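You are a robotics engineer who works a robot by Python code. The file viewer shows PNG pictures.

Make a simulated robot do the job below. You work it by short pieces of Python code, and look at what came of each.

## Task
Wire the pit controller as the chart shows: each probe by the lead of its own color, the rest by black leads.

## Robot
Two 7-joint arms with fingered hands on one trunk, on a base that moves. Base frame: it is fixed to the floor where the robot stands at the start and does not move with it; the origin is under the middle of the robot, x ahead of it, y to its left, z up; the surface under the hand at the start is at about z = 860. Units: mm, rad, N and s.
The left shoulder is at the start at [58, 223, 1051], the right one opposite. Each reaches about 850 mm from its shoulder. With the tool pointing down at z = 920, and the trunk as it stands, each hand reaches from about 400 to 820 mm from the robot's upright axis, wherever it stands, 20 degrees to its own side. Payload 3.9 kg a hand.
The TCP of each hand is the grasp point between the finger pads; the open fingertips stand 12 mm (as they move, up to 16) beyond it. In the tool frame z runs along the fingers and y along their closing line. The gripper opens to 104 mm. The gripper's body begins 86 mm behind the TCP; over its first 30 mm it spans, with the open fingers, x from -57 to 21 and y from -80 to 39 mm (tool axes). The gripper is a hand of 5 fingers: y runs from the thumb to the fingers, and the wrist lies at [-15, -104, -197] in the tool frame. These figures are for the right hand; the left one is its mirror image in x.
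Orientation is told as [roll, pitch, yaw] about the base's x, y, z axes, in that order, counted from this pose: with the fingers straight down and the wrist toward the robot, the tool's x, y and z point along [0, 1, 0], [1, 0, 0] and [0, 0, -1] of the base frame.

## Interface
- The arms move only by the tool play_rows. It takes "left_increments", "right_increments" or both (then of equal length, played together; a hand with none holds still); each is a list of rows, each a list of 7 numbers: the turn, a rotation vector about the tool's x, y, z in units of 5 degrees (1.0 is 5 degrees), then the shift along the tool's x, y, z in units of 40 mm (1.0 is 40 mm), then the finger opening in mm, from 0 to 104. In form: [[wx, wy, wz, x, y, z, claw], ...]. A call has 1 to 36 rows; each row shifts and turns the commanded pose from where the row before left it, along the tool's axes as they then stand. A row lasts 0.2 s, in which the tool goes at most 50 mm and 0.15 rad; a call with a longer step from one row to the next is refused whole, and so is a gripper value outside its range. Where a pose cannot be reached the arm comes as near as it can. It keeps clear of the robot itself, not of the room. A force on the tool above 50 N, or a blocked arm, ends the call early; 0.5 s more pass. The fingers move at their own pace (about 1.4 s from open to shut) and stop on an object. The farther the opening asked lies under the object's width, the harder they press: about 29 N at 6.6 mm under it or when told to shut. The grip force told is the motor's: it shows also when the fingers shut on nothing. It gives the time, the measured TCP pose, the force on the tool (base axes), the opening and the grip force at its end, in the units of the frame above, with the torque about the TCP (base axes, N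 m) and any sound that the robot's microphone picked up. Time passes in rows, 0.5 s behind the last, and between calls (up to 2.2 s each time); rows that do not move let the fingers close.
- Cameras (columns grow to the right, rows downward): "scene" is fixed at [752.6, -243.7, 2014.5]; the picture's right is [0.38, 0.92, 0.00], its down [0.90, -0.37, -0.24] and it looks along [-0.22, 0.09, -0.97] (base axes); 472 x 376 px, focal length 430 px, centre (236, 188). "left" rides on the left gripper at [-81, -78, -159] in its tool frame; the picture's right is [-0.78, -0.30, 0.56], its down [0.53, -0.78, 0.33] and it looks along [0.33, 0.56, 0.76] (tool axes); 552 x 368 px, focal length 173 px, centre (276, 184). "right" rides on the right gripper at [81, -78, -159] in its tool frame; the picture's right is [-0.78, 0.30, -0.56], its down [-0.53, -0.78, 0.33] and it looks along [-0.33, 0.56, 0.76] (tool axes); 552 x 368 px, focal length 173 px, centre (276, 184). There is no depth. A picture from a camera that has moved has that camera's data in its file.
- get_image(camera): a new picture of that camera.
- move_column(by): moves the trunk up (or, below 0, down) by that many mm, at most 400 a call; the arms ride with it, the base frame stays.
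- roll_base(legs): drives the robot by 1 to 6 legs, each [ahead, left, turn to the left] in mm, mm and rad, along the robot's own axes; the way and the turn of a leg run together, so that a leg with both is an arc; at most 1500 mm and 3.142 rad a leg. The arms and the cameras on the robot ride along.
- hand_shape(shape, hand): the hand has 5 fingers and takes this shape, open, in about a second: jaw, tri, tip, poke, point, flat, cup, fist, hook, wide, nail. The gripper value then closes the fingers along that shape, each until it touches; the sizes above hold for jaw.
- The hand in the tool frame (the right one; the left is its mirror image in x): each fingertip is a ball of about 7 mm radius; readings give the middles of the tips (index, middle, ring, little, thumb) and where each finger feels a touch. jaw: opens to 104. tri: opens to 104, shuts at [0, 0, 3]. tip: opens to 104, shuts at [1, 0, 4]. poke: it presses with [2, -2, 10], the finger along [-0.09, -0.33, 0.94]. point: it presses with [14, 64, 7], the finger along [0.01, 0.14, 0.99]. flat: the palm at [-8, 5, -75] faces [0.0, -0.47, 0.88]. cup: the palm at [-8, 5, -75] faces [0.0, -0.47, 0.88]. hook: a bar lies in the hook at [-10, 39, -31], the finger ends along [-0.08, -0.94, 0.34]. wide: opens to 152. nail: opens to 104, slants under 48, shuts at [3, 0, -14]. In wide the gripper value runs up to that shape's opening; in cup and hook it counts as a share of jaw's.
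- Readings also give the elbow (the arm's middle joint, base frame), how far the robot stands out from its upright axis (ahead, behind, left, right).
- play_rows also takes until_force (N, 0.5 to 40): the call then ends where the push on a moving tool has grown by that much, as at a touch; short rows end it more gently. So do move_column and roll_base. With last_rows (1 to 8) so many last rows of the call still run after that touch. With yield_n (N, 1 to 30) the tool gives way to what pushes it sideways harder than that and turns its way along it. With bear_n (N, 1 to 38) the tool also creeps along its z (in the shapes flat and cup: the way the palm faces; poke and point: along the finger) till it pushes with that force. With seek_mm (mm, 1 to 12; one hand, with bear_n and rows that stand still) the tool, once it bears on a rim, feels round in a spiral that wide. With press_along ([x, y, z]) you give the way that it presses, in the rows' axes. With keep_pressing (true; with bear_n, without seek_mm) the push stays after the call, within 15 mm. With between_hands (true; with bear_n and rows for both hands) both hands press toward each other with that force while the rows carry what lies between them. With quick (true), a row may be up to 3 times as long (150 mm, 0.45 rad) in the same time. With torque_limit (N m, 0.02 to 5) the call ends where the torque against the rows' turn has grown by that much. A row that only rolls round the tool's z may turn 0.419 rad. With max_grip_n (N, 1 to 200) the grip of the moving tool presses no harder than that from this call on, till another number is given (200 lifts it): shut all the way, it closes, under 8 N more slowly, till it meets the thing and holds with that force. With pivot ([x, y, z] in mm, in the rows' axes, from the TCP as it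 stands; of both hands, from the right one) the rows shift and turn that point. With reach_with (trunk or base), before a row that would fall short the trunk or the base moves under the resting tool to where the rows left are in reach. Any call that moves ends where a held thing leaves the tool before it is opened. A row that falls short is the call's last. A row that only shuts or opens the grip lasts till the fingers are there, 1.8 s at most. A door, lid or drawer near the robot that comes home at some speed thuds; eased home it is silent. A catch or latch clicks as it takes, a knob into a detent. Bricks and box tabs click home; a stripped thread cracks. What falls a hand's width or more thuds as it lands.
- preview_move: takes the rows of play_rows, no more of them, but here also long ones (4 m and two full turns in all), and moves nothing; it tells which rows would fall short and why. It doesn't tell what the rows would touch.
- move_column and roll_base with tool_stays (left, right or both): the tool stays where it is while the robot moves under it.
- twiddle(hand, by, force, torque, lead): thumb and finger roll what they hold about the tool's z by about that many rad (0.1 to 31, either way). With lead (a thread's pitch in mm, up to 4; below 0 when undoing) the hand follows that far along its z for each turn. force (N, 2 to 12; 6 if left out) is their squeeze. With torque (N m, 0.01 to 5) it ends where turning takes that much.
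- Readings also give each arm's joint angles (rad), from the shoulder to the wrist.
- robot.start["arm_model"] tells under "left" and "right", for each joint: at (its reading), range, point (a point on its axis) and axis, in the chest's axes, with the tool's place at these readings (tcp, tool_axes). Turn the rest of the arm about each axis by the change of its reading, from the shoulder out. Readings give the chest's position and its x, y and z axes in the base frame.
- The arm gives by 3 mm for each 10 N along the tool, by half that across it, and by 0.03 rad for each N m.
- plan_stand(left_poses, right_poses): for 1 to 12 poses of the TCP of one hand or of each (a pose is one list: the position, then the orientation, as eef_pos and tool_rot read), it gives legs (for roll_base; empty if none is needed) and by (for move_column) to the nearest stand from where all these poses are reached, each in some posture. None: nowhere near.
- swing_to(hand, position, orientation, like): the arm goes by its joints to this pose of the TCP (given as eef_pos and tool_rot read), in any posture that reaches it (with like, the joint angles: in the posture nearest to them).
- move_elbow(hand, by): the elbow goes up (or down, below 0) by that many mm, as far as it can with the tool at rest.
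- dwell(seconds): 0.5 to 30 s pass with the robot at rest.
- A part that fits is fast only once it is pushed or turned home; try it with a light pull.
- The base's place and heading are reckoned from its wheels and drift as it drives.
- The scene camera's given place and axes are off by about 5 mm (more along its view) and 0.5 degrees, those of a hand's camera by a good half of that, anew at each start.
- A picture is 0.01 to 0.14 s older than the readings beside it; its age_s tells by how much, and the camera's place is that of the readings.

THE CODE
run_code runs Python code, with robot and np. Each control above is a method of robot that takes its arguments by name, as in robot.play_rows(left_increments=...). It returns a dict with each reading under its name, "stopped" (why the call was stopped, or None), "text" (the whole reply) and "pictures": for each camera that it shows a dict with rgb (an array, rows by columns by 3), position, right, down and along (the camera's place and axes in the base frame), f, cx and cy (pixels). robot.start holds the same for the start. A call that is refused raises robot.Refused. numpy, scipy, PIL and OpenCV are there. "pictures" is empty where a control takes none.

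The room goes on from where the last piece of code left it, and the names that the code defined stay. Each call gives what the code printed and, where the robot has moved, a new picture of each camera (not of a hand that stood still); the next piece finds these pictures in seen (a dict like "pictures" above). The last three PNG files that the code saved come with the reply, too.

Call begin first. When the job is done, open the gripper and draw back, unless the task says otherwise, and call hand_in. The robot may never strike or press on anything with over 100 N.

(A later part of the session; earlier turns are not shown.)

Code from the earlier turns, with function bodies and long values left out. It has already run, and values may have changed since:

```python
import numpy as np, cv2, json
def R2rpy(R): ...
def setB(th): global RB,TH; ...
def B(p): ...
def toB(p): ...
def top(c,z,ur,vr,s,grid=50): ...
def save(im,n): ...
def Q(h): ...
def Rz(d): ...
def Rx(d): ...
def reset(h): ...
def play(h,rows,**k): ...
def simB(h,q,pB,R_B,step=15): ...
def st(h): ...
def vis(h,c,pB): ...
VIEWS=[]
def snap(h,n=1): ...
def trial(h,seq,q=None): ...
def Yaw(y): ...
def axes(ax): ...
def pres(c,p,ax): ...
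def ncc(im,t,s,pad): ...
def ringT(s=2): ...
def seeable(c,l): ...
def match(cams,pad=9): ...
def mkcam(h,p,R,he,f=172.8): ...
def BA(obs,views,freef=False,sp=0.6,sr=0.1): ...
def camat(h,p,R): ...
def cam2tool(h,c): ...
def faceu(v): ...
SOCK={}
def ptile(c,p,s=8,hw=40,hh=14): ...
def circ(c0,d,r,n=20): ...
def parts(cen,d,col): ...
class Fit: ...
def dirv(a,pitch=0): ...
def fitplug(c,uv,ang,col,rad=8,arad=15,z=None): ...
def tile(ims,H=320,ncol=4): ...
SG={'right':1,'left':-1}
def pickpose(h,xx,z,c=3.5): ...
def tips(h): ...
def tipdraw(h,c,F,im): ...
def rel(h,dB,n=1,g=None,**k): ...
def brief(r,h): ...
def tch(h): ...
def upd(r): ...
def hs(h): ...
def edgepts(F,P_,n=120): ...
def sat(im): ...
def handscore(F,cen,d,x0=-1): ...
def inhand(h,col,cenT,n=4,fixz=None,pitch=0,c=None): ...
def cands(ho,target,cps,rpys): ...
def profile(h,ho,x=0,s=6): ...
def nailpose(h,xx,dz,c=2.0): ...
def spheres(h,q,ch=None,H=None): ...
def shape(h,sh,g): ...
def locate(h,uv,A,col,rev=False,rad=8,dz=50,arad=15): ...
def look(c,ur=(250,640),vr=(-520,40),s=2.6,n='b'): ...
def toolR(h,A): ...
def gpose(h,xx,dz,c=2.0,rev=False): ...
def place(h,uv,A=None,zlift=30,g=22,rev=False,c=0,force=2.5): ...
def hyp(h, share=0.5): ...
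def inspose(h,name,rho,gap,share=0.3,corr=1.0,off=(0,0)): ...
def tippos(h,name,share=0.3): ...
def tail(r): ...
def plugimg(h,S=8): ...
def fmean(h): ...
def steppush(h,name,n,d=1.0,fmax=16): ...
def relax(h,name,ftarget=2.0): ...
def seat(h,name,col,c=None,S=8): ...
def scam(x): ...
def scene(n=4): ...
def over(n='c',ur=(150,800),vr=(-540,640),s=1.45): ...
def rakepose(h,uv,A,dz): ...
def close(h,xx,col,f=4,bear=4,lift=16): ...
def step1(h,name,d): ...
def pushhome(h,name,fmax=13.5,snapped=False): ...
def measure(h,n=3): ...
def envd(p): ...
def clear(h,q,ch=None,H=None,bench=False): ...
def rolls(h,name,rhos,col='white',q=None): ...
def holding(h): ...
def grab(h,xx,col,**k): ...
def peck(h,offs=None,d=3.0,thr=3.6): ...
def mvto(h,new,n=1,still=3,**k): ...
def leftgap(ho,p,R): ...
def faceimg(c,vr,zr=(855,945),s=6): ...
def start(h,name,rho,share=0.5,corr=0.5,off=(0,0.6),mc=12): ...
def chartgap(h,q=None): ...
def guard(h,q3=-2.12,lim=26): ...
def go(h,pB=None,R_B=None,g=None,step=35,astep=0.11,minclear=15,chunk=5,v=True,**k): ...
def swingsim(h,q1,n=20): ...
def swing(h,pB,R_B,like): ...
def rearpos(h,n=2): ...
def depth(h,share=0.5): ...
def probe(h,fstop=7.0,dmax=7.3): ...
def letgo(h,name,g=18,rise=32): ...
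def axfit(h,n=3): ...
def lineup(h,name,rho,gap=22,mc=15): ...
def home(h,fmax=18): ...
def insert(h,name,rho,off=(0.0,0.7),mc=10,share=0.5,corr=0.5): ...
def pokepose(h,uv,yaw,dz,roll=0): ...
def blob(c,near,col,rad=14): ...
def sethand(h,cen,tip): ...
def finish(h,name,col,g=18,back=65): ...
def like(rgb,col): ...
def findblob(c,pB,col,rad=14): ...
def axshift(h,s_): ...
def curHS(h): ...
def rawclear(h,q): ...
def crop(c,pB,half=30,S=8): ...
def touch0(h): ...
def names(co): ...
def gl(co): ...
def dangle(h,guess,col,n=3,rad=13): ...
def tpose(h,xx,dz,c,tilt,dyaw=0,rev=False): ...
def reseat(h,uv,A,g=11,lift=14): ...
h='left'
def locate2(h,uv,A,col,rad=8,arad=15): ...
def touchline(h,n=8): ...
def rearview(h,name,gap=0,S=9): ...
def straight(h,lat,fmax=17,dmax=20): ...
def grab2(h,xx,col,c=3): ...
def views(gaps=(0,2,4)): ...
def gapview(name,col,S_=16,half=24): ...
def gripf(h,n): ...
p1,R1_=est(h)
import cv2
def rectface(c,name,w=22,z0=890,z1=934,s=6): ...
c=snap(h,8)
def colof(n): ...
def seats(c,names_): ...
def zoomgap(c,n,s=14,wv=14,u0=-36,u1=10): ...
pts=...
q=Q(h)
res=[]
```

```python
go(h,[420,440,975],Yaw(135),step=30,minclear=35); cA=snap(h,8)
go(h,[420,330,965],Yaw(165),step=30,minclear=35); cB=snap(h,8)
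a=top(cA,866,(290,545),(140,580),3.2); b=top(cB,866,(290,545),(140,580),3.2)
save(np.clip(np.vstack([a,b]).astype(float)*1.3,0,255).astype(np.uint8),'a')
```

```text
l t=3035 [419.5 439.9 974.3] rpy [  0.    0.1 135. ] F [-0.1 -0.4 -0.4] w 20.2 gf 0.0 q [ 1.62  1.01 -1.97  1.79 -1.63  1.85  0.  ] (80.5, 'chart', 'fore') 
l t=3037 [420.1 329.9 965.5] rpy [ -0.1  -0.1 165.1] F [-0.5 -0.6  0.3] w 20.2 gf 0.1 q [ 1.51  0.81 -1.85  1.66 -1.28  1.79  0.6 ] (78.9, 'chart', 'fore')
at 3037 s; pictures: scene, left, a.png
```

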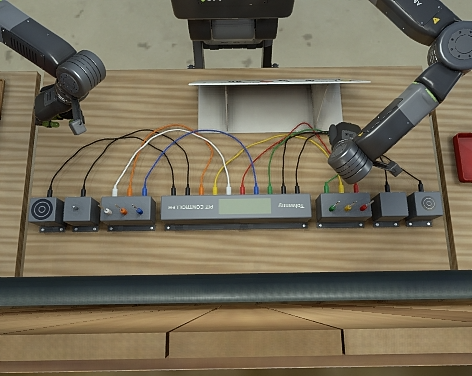

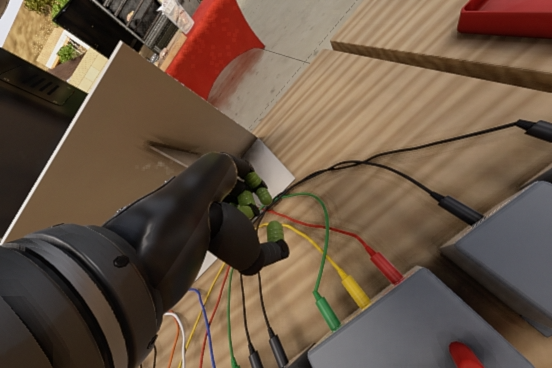

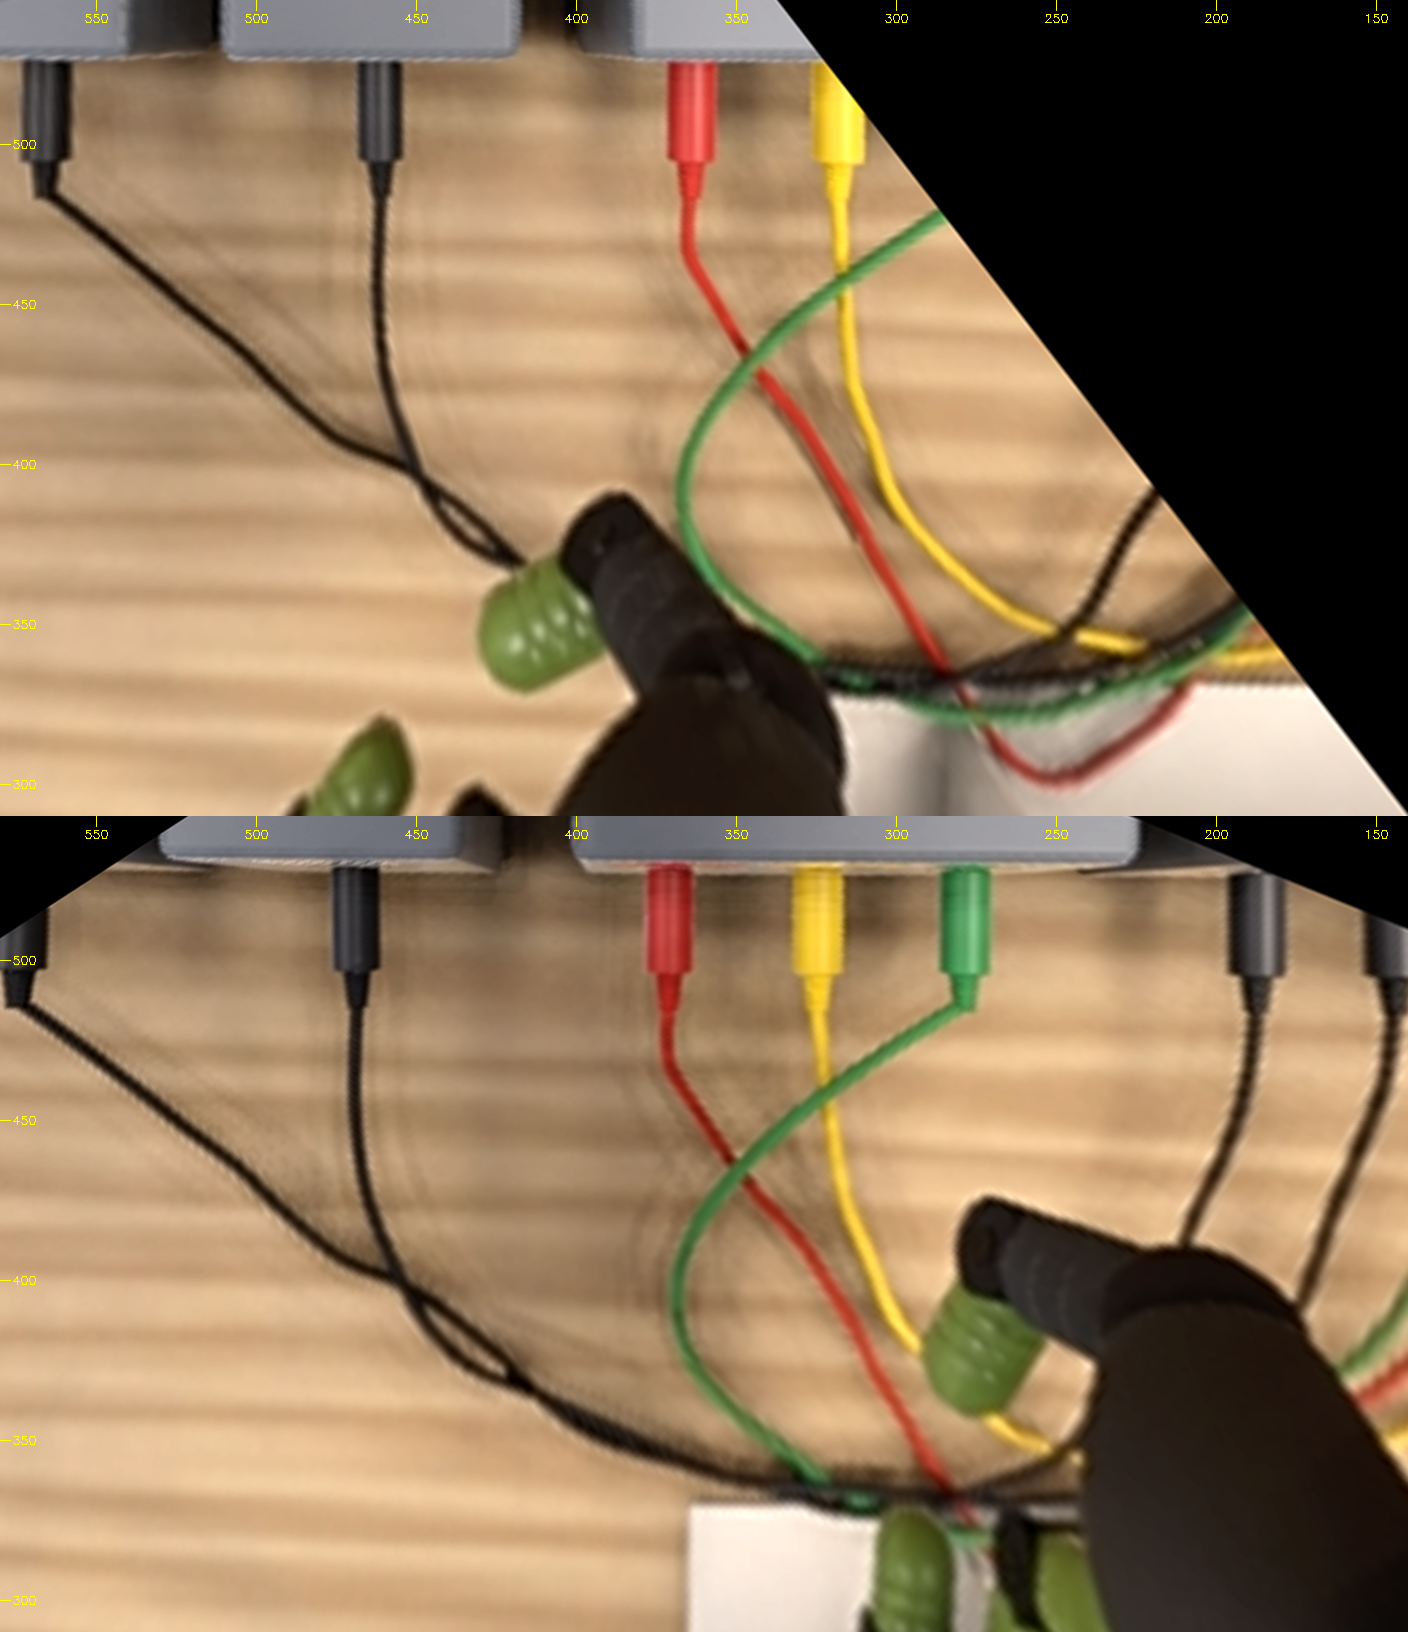

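```python
go(h,[420,440,1000],Yaw(135),step=30,minclear=35)
go(h,[420,530,1060],Yaw(105),g=22,step=30,minclear=35)
h='right'; reset(h); st(h)
RR=Rz(-0.33)@Rx(SG[h]*10)@Yaw(-90*SG[h]); print(np.degrees(R2rpy(RR)))
trial(h,[([438,-430,975],RR),([438,-330,965],RR),([438,-250,965],RR),([438,-130,965],RR),([440,-20,970],RR)])
```

```text
l t=3038 [ 419.6  440.5 1001. ] rpy [  0.1  -0.  135. ] F [ 0.5 -0.7 -0.6] w 20.2 gf 0.0 q [ 1.7   1.02 -2.    1.8  -1.58  1.89 -0.01] (77.0, 'chart', 'f19') 
l t=3040 [ 419.9  530.7 1059.4] rpy [ -0.4  -0.  104.8] F [ 0.7 -0.1  0.5] w 22.2 gf 0.1 q [ 1.89  1.31 -2.01  1.96 -1.97  1.91 -0.72] (114.3, 'chart', 'f21') 
r t=3040 [ 379.8 -349.5 1072.5] rpy [ -0.1   0.  -85.2] F [0.8 0.2 0.1] w 22.6 gf 0.2 q [ 1.94  1.31 -2.02  2.31 -1.98  1.94 -0.74] (183.1, 'chart', 'wrist') 
[  0.    10.   -90.33]
r [ 438 -430  975] [  0.  10. -90.] True (99.8, 'plug', 'f0') 0.14 [ 1.77  1.33 -2.1   1.86 -2.03  1.49 -0.96] sees [-280] [-459] res 0.05
r [ 438 -330  965] [  0.  10. -90.] True (91.5, 'plug', 'f1') 0.45 [ 1.71  1.13 -2.09  1.99 -1.98  1.56 -0.65] sees [-198] [-459] res 0.06
r [ 438 -250  965] [  0.  10. -90.] True (91.3, 'plug', 'f0') 0.39 [ 1.67  0.93 -2.05  2.04 -1.9   1.62 -0.42] sees [-82] [-459] res 0.06
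r [ 438 -130  965] [  0.  10. -90.] True (61.4, 'chart', 'wrist') 0.32 [ 1.61  0.59 -1.96  1.97 -1.77  1.69 -0.16] sees [29] [-459] res 0.06
r [440 -20 970] [  0.  10. -90.] True (61.7, 'chart', 'wrist') 0.26 [ 1.56  0.27 -1.87  1.79 -1.66  1.74 -0.04] sees [142] [-459] res 0.05
at 3040 s; pictures: scene, left
```

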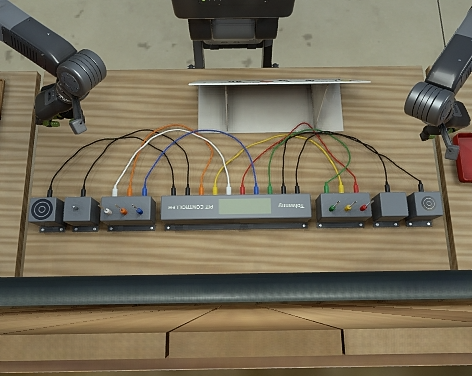

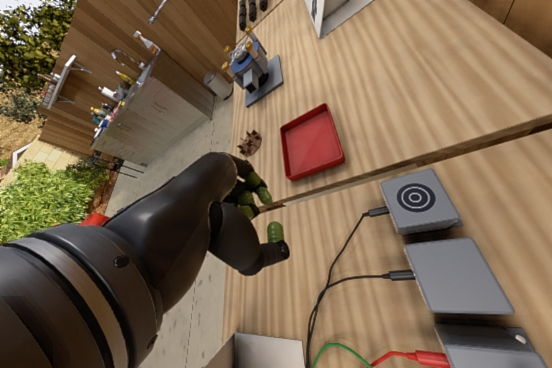

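```python
tiles=[]; CV=[]
for tgt,ns in [([436,-440,965],['dFAN','dDAMPER']),([437,-280,965],['white','orange','blue']),([438,-130,968],['cFAN','cDAMPER','6']),([439,-30,970],['5','4','3'])]:
    go(h,tgt,RR,step=30,minclear=35); guard(h); c=snap(h,8); CV.append(c)
    for n in ns: seat(h,n,colof(n),c=c); tiles.append(zoomgap(c,n,s=9))
tiles.append(np.zeros_like(tiles[0]))
save(np.vstack([np.hstack(tiles[:6]),np.hstack(tiles[6:])]),'a')
```

```text
r t=3042 [ 436.1 -439.9  963.9] rpy [ -0.2  10.1 -90.2] F [ 0.   0.4 -0.7] w 22.6 gf 0.1 q [ 1.72  1.35 -2.08  1.84 -2.05  1.46 -0.98] (93.2, 'plug', 'f0') 
  seat dFAN gap 0.00 score 68.08 cam [ -4.  64. 232.]
  seat dDAMPER gap -0.25 score 83.67 cam [ -5. -26. 232.]
r t=3044 [ 438.5 -279.1  966.1] rpy [ -0.    9.8 -90.3] F [ 0.4 -1.   0.3] w 22.6 gf 0.1 q [ 1.7   1.02 -2.06  2.04 -1.93  1.61 -0.5 ] (96.5, 'plug', 'f0') 
  seat white gap -0.25 score 83.34 cam [ -3.  50. 234.]
  seat orange gap 0.75 score 0.44 cam [ -4.  10. 234.]
  seat blue gap 0.25 score 0.50 cam [ -4. -30. 234.]
r t=3046 [ 437.6 -131.4  967.8] rpy [  0.1  10.  -90.3] F [-0.2 -0.7  0.6] w 22.6 gf 0.1 q [ 1.63  0.6  -1.95  2.01 -1.75  1.7  -0.14] (58.7, 'chart', 'wrist') 
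  seat cFAN gap 0.50 score 68.15 cam [ -6.  39. 237.]
  seat cDAMPER gap 0.25 score 55.89 cam [ -6.   2. 237.]
  seat 6 gap 0.25 score 0.42 cam [ -6. -35. 237.]
r t=3047 [438.4 -29.1 970.4] rpy [  0.1  10.  -90.2] F [ 0.1 -0.3  0.5] w 22.6 gf 0.0 q [ 1.58  0.3  -1.87  1.84 -1.66  1.75 -0.02] (60.9, 'chart', 'wrist') 
  seat 5 gap 0.50 score 0.11 cam [ -6.  31. 239.]
  seat 4 gap -0.75 score 80.03 cam [ -6.  -6. 239.]
  seat 3 gap 0.25 score 0.44 cam [ -6. -43. 239.]
at 3047 s; pictures: scene, right, a.png
```

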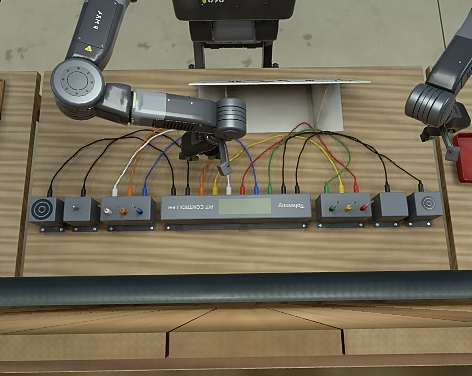

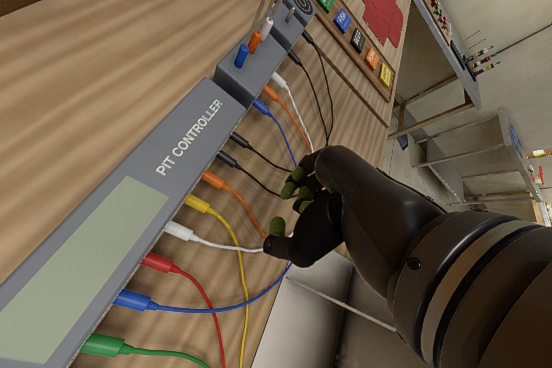

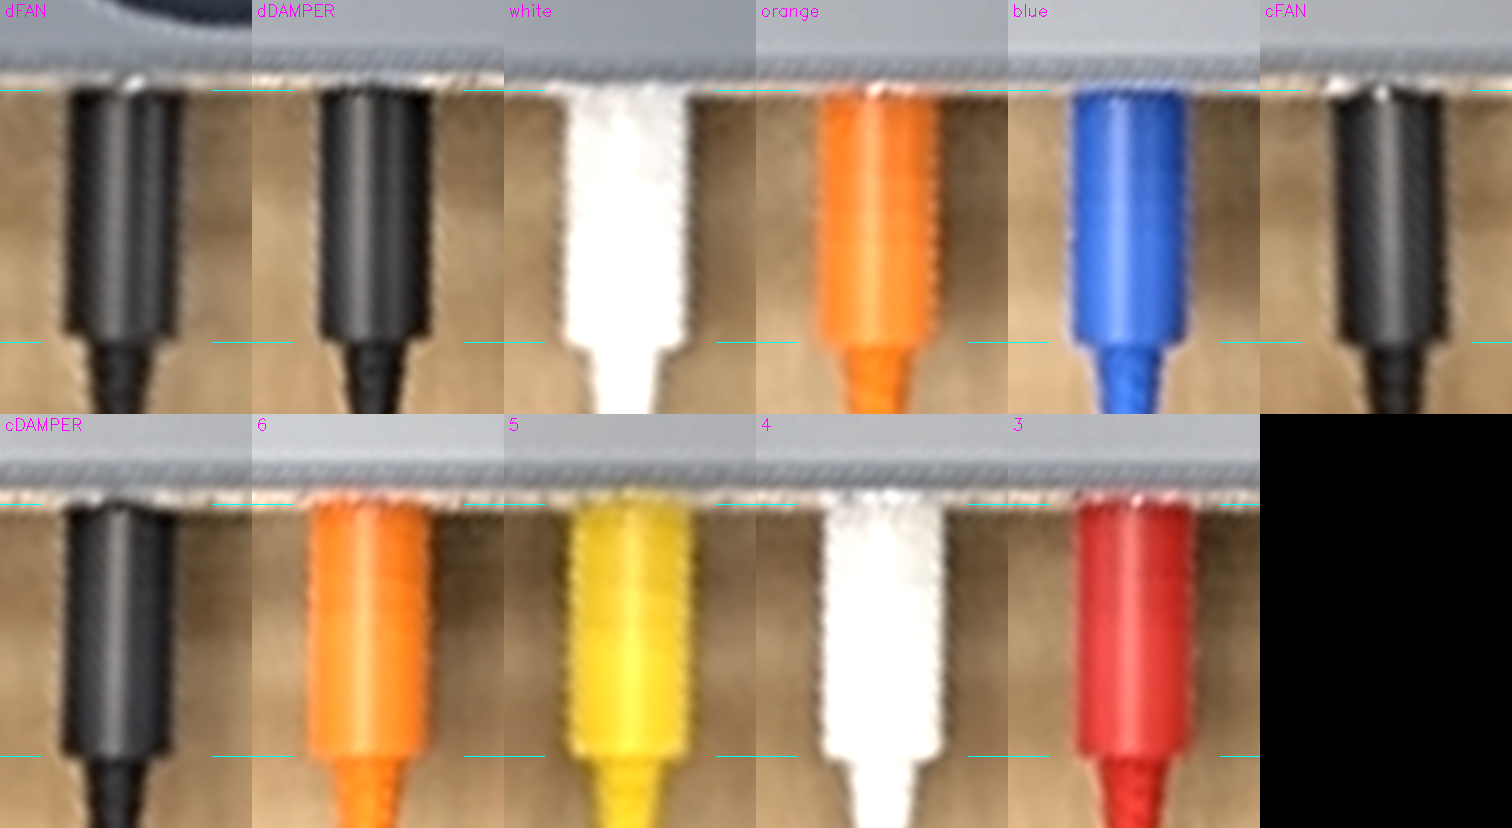

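```python
go(h,[438,-130,975],RR,step=30,minclear=35)
go(h,[470,-260,1000],RR,step=30,minclear=35)
go(h,[400,-330,985],Yaw(-110),step=30,minclear=35); c1=snap(h,8)
go(h,[400,-220,985],Yaw(-140),step=30,minclear=35); c2=snap(h,8)
go(h,[390,-380,1070],Yaw(-90),step=30,minclear=35)
a=top(c1,866,(290,545),(-480,-30),3.0); b=top(c2,866,(290,545),(-480,-30),3.0)
save(np.clip(np.vstack([a,b]).astype(float)*1.3,0,255).astype(np.uint8),'a')
sc_=scene(12); save(top(sc_,880,(230,680),(-540,640),1.6),'b')
```

```text
r t=3049 [ 438.3 -130.6  973.9] rpy [  0.2  10.1 -90.2] F [-0.4  0.6 -0.2] w 22.6 gf 0.0 q [ 1.62  0.61 -1.93  2.01 -1.75  1.72 -0.15] (63.3, 'chart', 'wrist') 
r t=3050 [ 468.5 -258.7 1000.4] rpy [ -0.2  10.1 -90.6] F [-0.4 -0.1 -0.2] w 22.6 gf 0.1 q [ 1.75  0.94 -1.98  1.97 -1.81  1.69 -0.54] (89.3, 'probe', 'f14') 
r t=3052 [ 399.9 -330.7  985.9] rpy [   0.2   -0.2 -109.9] F [0.6 0.7 0.2] w 22.6 gf 0.1 q [ 1.74  1.07 -2.08  2.06 -1.83  1.84 -0.24] (114.7, 'probe', 'cam') 
r t=3053 [ 400.4 -220.6  984.3] rpy [   0.2   -0.2 -140.1] F [ 0.2  1.1 -0.5] w 22.6 gf 0.1 q [ 1.7   0.75 -2.02  1.88 -1.35  1.8   0.39] (108.6, 'probe', 'cam') 
r t=3057 [ 390.1 -380.1 1070.1] rpy [ -0.2  -0.1 -90.1] F [-0.1  0.9  0.2] w 22.6 gf 0.2 q [ 2.02  1.34 -2.09  2.21 -1.98  1.93 -0.78] (189.1, 'probe', 'f14')
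at 3057 s; pictures: scene, right, a.png, b.png
```

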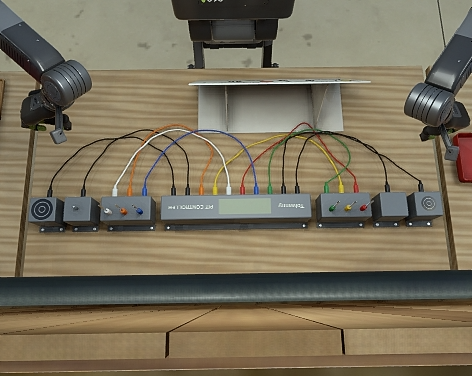

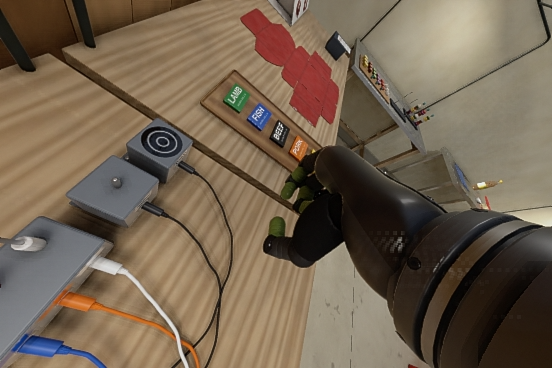

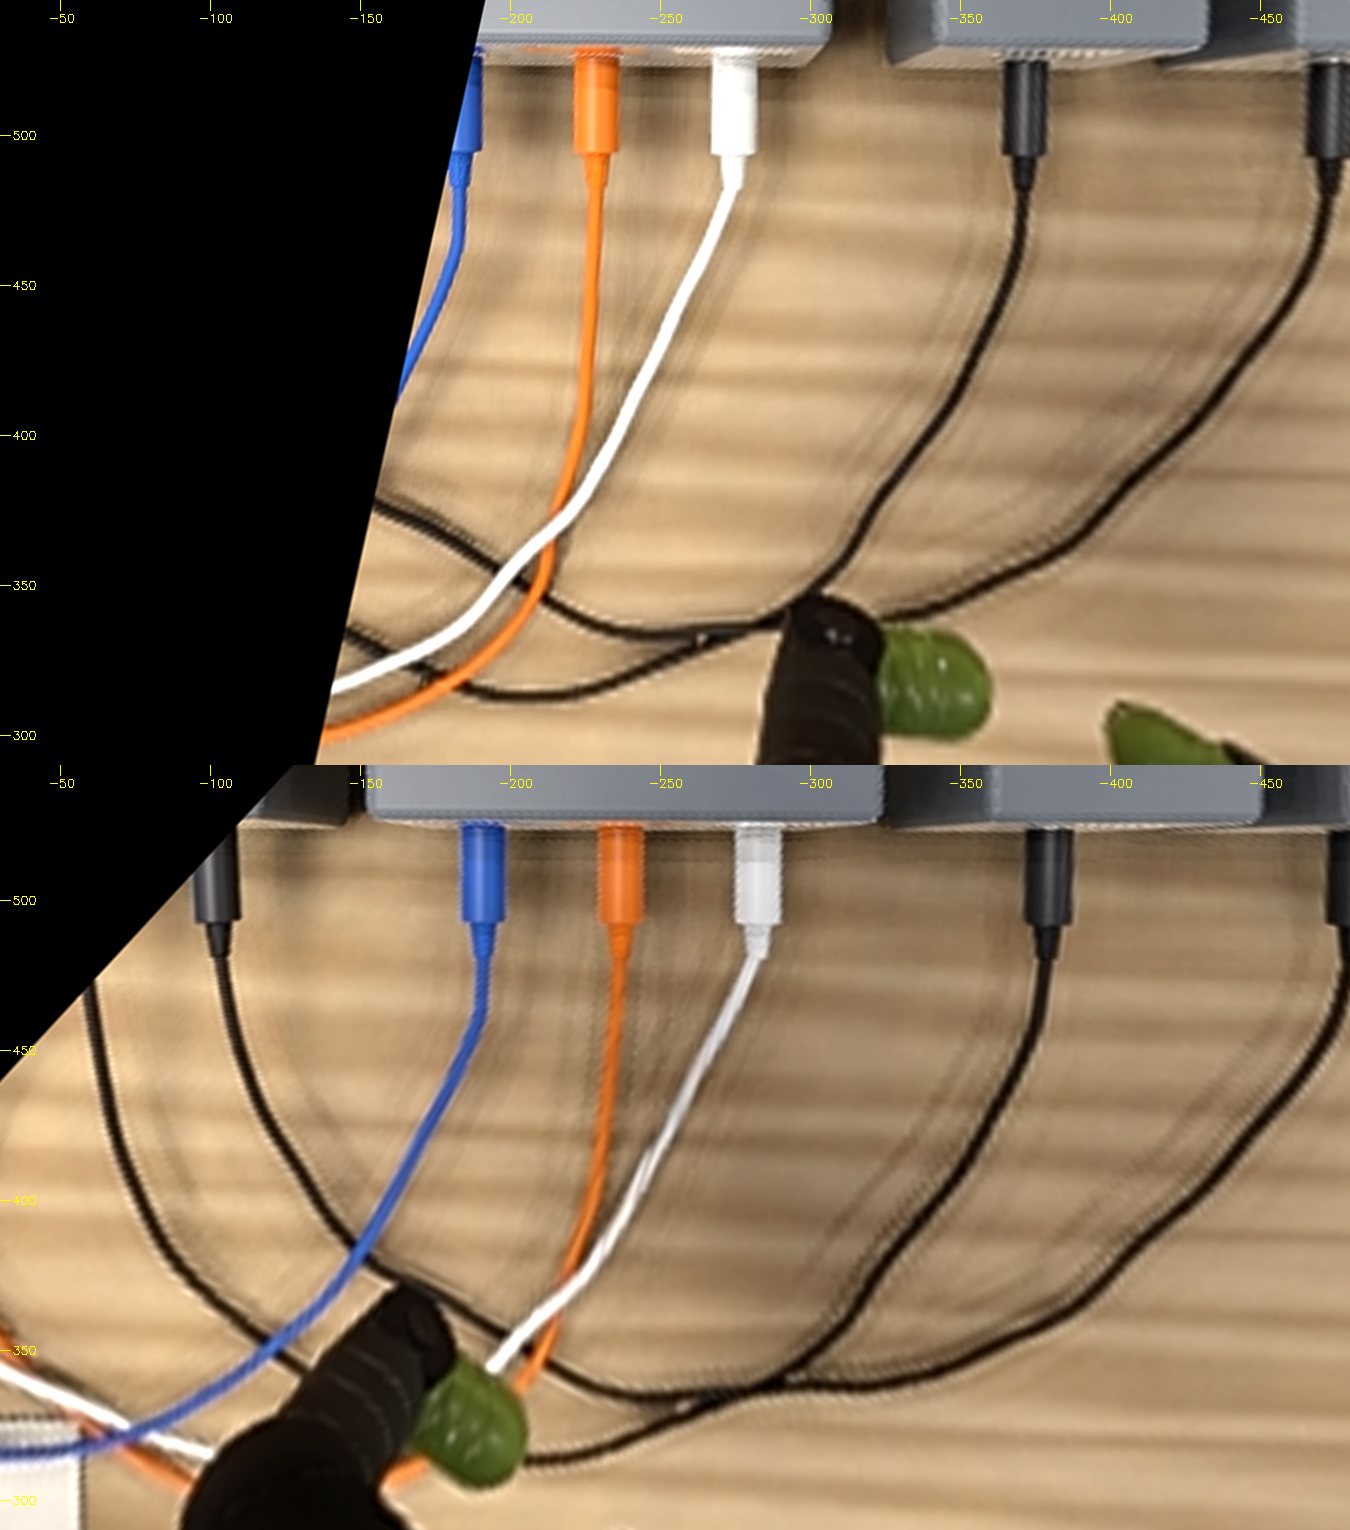

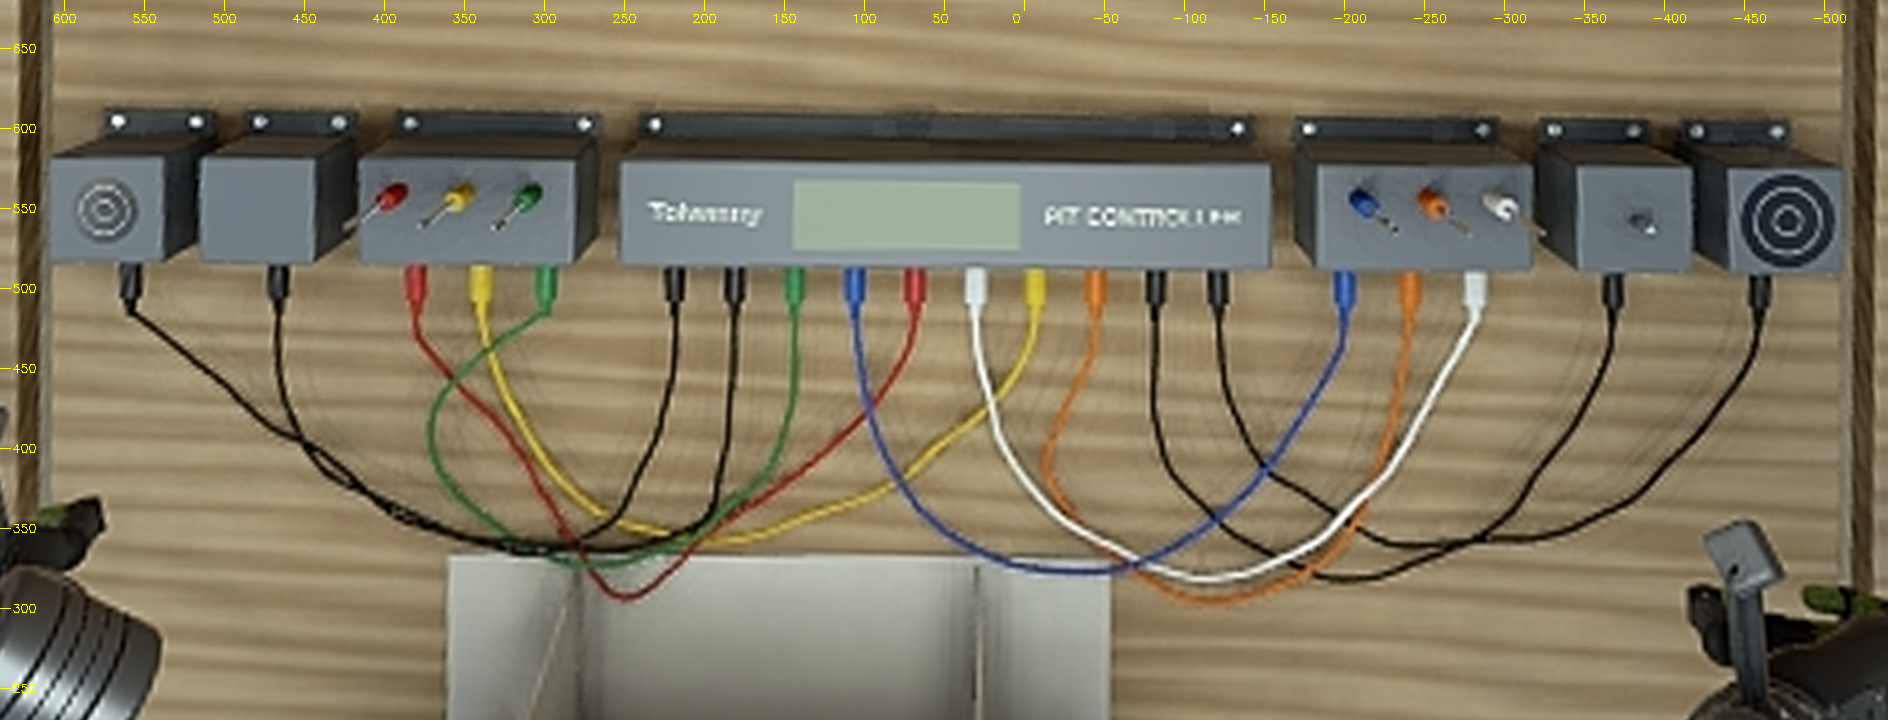

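```python
for hh in ('left','right'):
    reset(hh); play(hh,[[0,0,0,0,0,0,60]]*3); st(hh)
found=[]
def walk(name,o,dep=0):
    if isinstance(o,dict):
        if 'rgb' in o and 'position' in o: found.append((name,o)); return
        if dep<2:
            for k,v in list(o.items()): walk(name+'.'+str(k),v,dep+1)
    elif isinstance(o,(list,tuple)) and dep<2 and len(o)<200:
        for i,v in enumerate(o): walk(name+'[%d]'%i,v,dep+1)
for k,v in list(globals().items()):
    if not k.startswith('__') and k!='found': walk(k,v)
walk('start',robot.start)
nrm=np.array([-278,0,142.]); nrm/=np.linalg.norm(nrm); cand=[]
for n,c_ in found:
    o=toB(c_['position']); d=np.array([241,160,1000.])-o
    if -d@nrm>40 and (d/np.linalg.norm(d))@(RB.T@np.array(c_['along']))>0.5: cand.append((np.linalg.norm(d),n,c_)); print(n,o.round(),round(np.linalg.norm(d)))
cand.sort(key=lambda x:x[0])
if cand: save(np.hstack([cv2.resize(x[2]['rgb'],(920,614),interpolation=cv2.INTER_CUBIC) for x in cand[:2]]),'a')
import glob; print(sorted(glob.glob('*.png'))[:40])
```

```text
l t=3059 [ 420.5  530.7 1059. ] rpy [ -0.3  -0.1 104.9] F [ 0.1 -0.2 -0.1] w 60.3 gf 0.1 q [ 1.99  1.29 -2.12  1.96 -1.94  1.9  -0.71] (115.9, 'chart', 'f21') 
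r t=3060 [ 390.1 -379.9 1070.3] rpy [ -0.3  -0.2 -90.2] F [ 0.  -0.9  1. ] w 59.6 gf 0.0 q [ 2.02  1.34 -2.09  2.21 -1.98  1.93 -0.78] (189.2, 'probe', 'f14') 
P1.right [ 161. -136. 1480.] 570
P1.left [ 184.   50. 1469.] 485
G.P1.right [ 161. -136. 1480.] 570
G.P1.left [ 184.   50. 1469.] 485
['a.png', 'b.png', 'c.png', 'left0.png', 'right0.png', 'scene0.png', 'sh_nail.png', 'sh_tip.png', 'sh_tri.png', 'top_left.png', 'top_right.png', 'top_scene.png']
at 3060 s; pictures: scene, right, left, a.png
```

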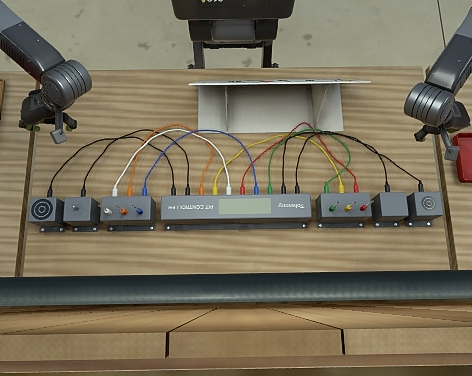

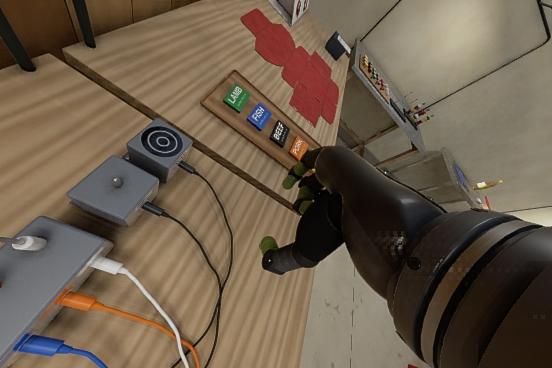

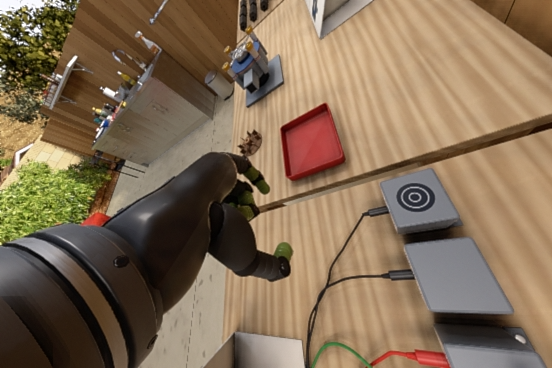

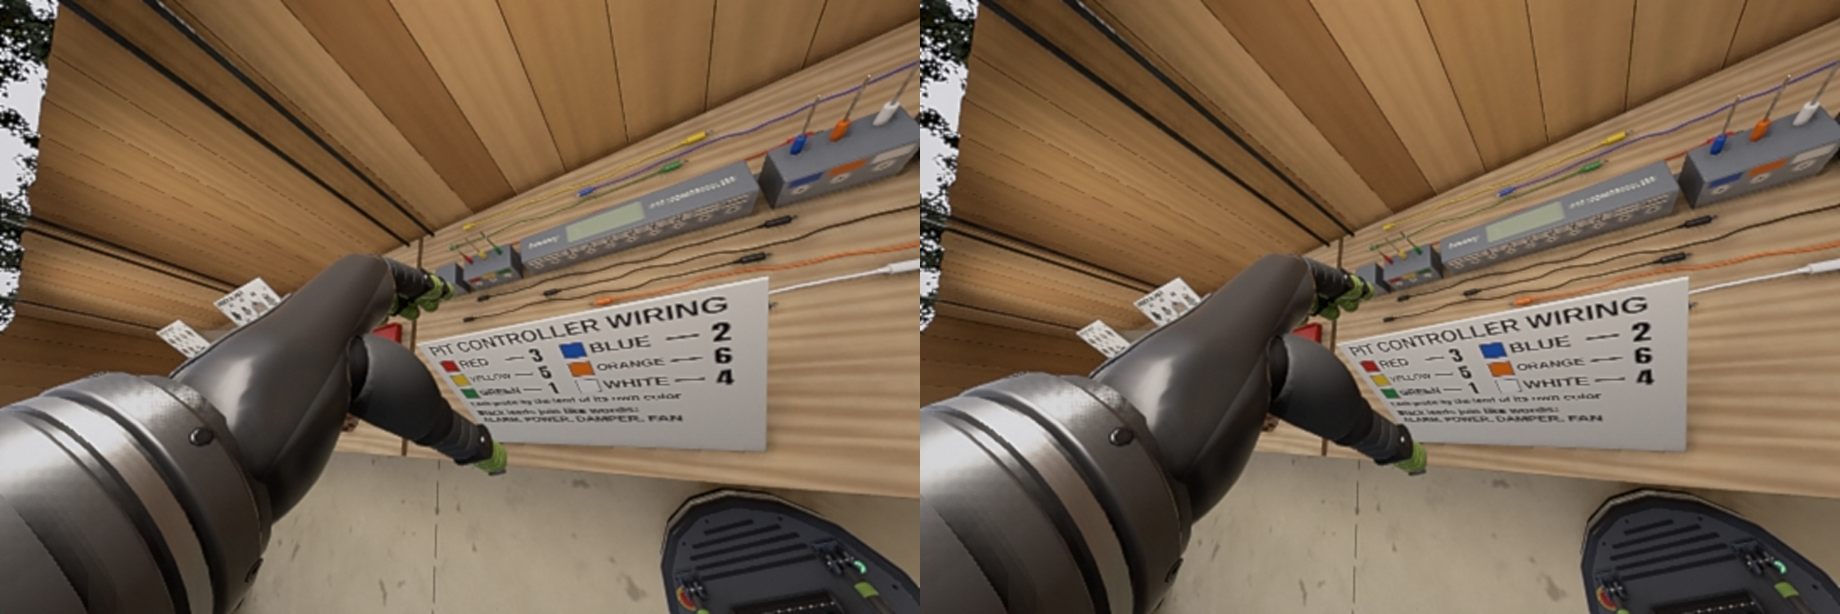

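```python
r=robot.dwell(seconds=3); print(r.get('heard'))
a=robot.start['pictures']['scene']['rgb']; b=scene(6)['rgb']
save(cv2.resize(np.hstack([a,b]),None,fx=2,fy=2,interpolation=cv2.INTER_CUBIC),'a')
```

```text
None
at 3063 s; pictures: scene, a.png
```

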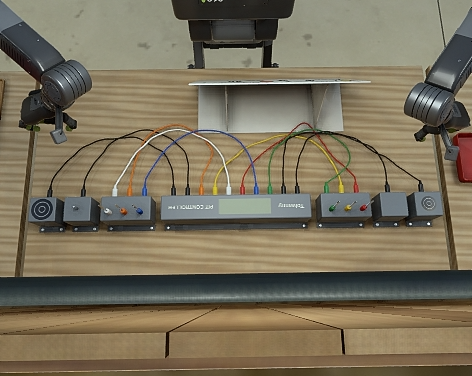

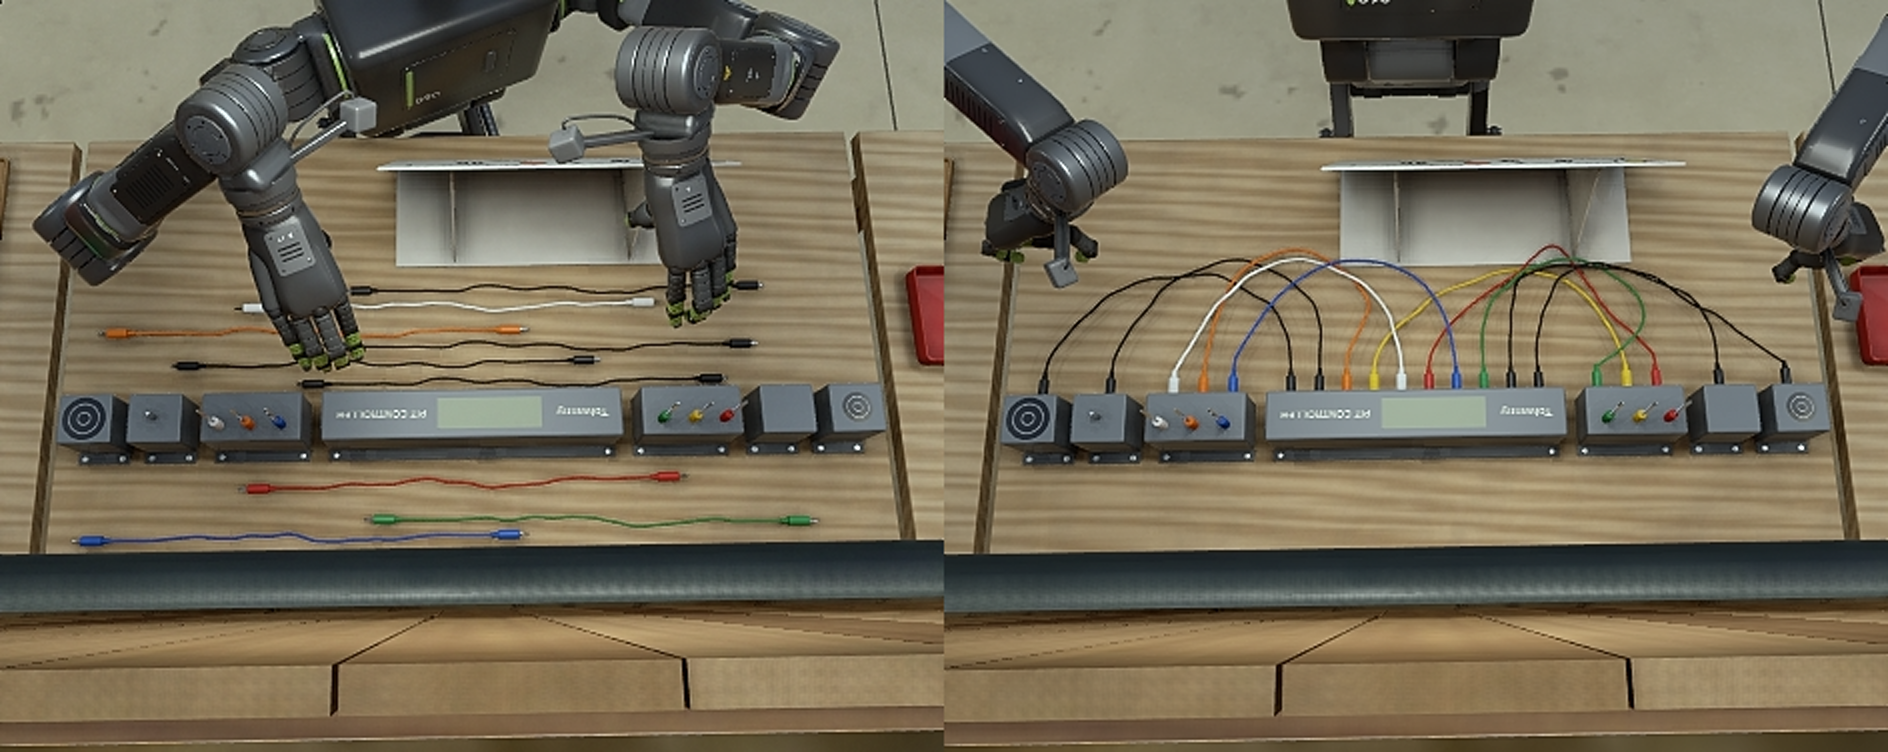

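Request:
hand_in()

```text
Handed in.
```

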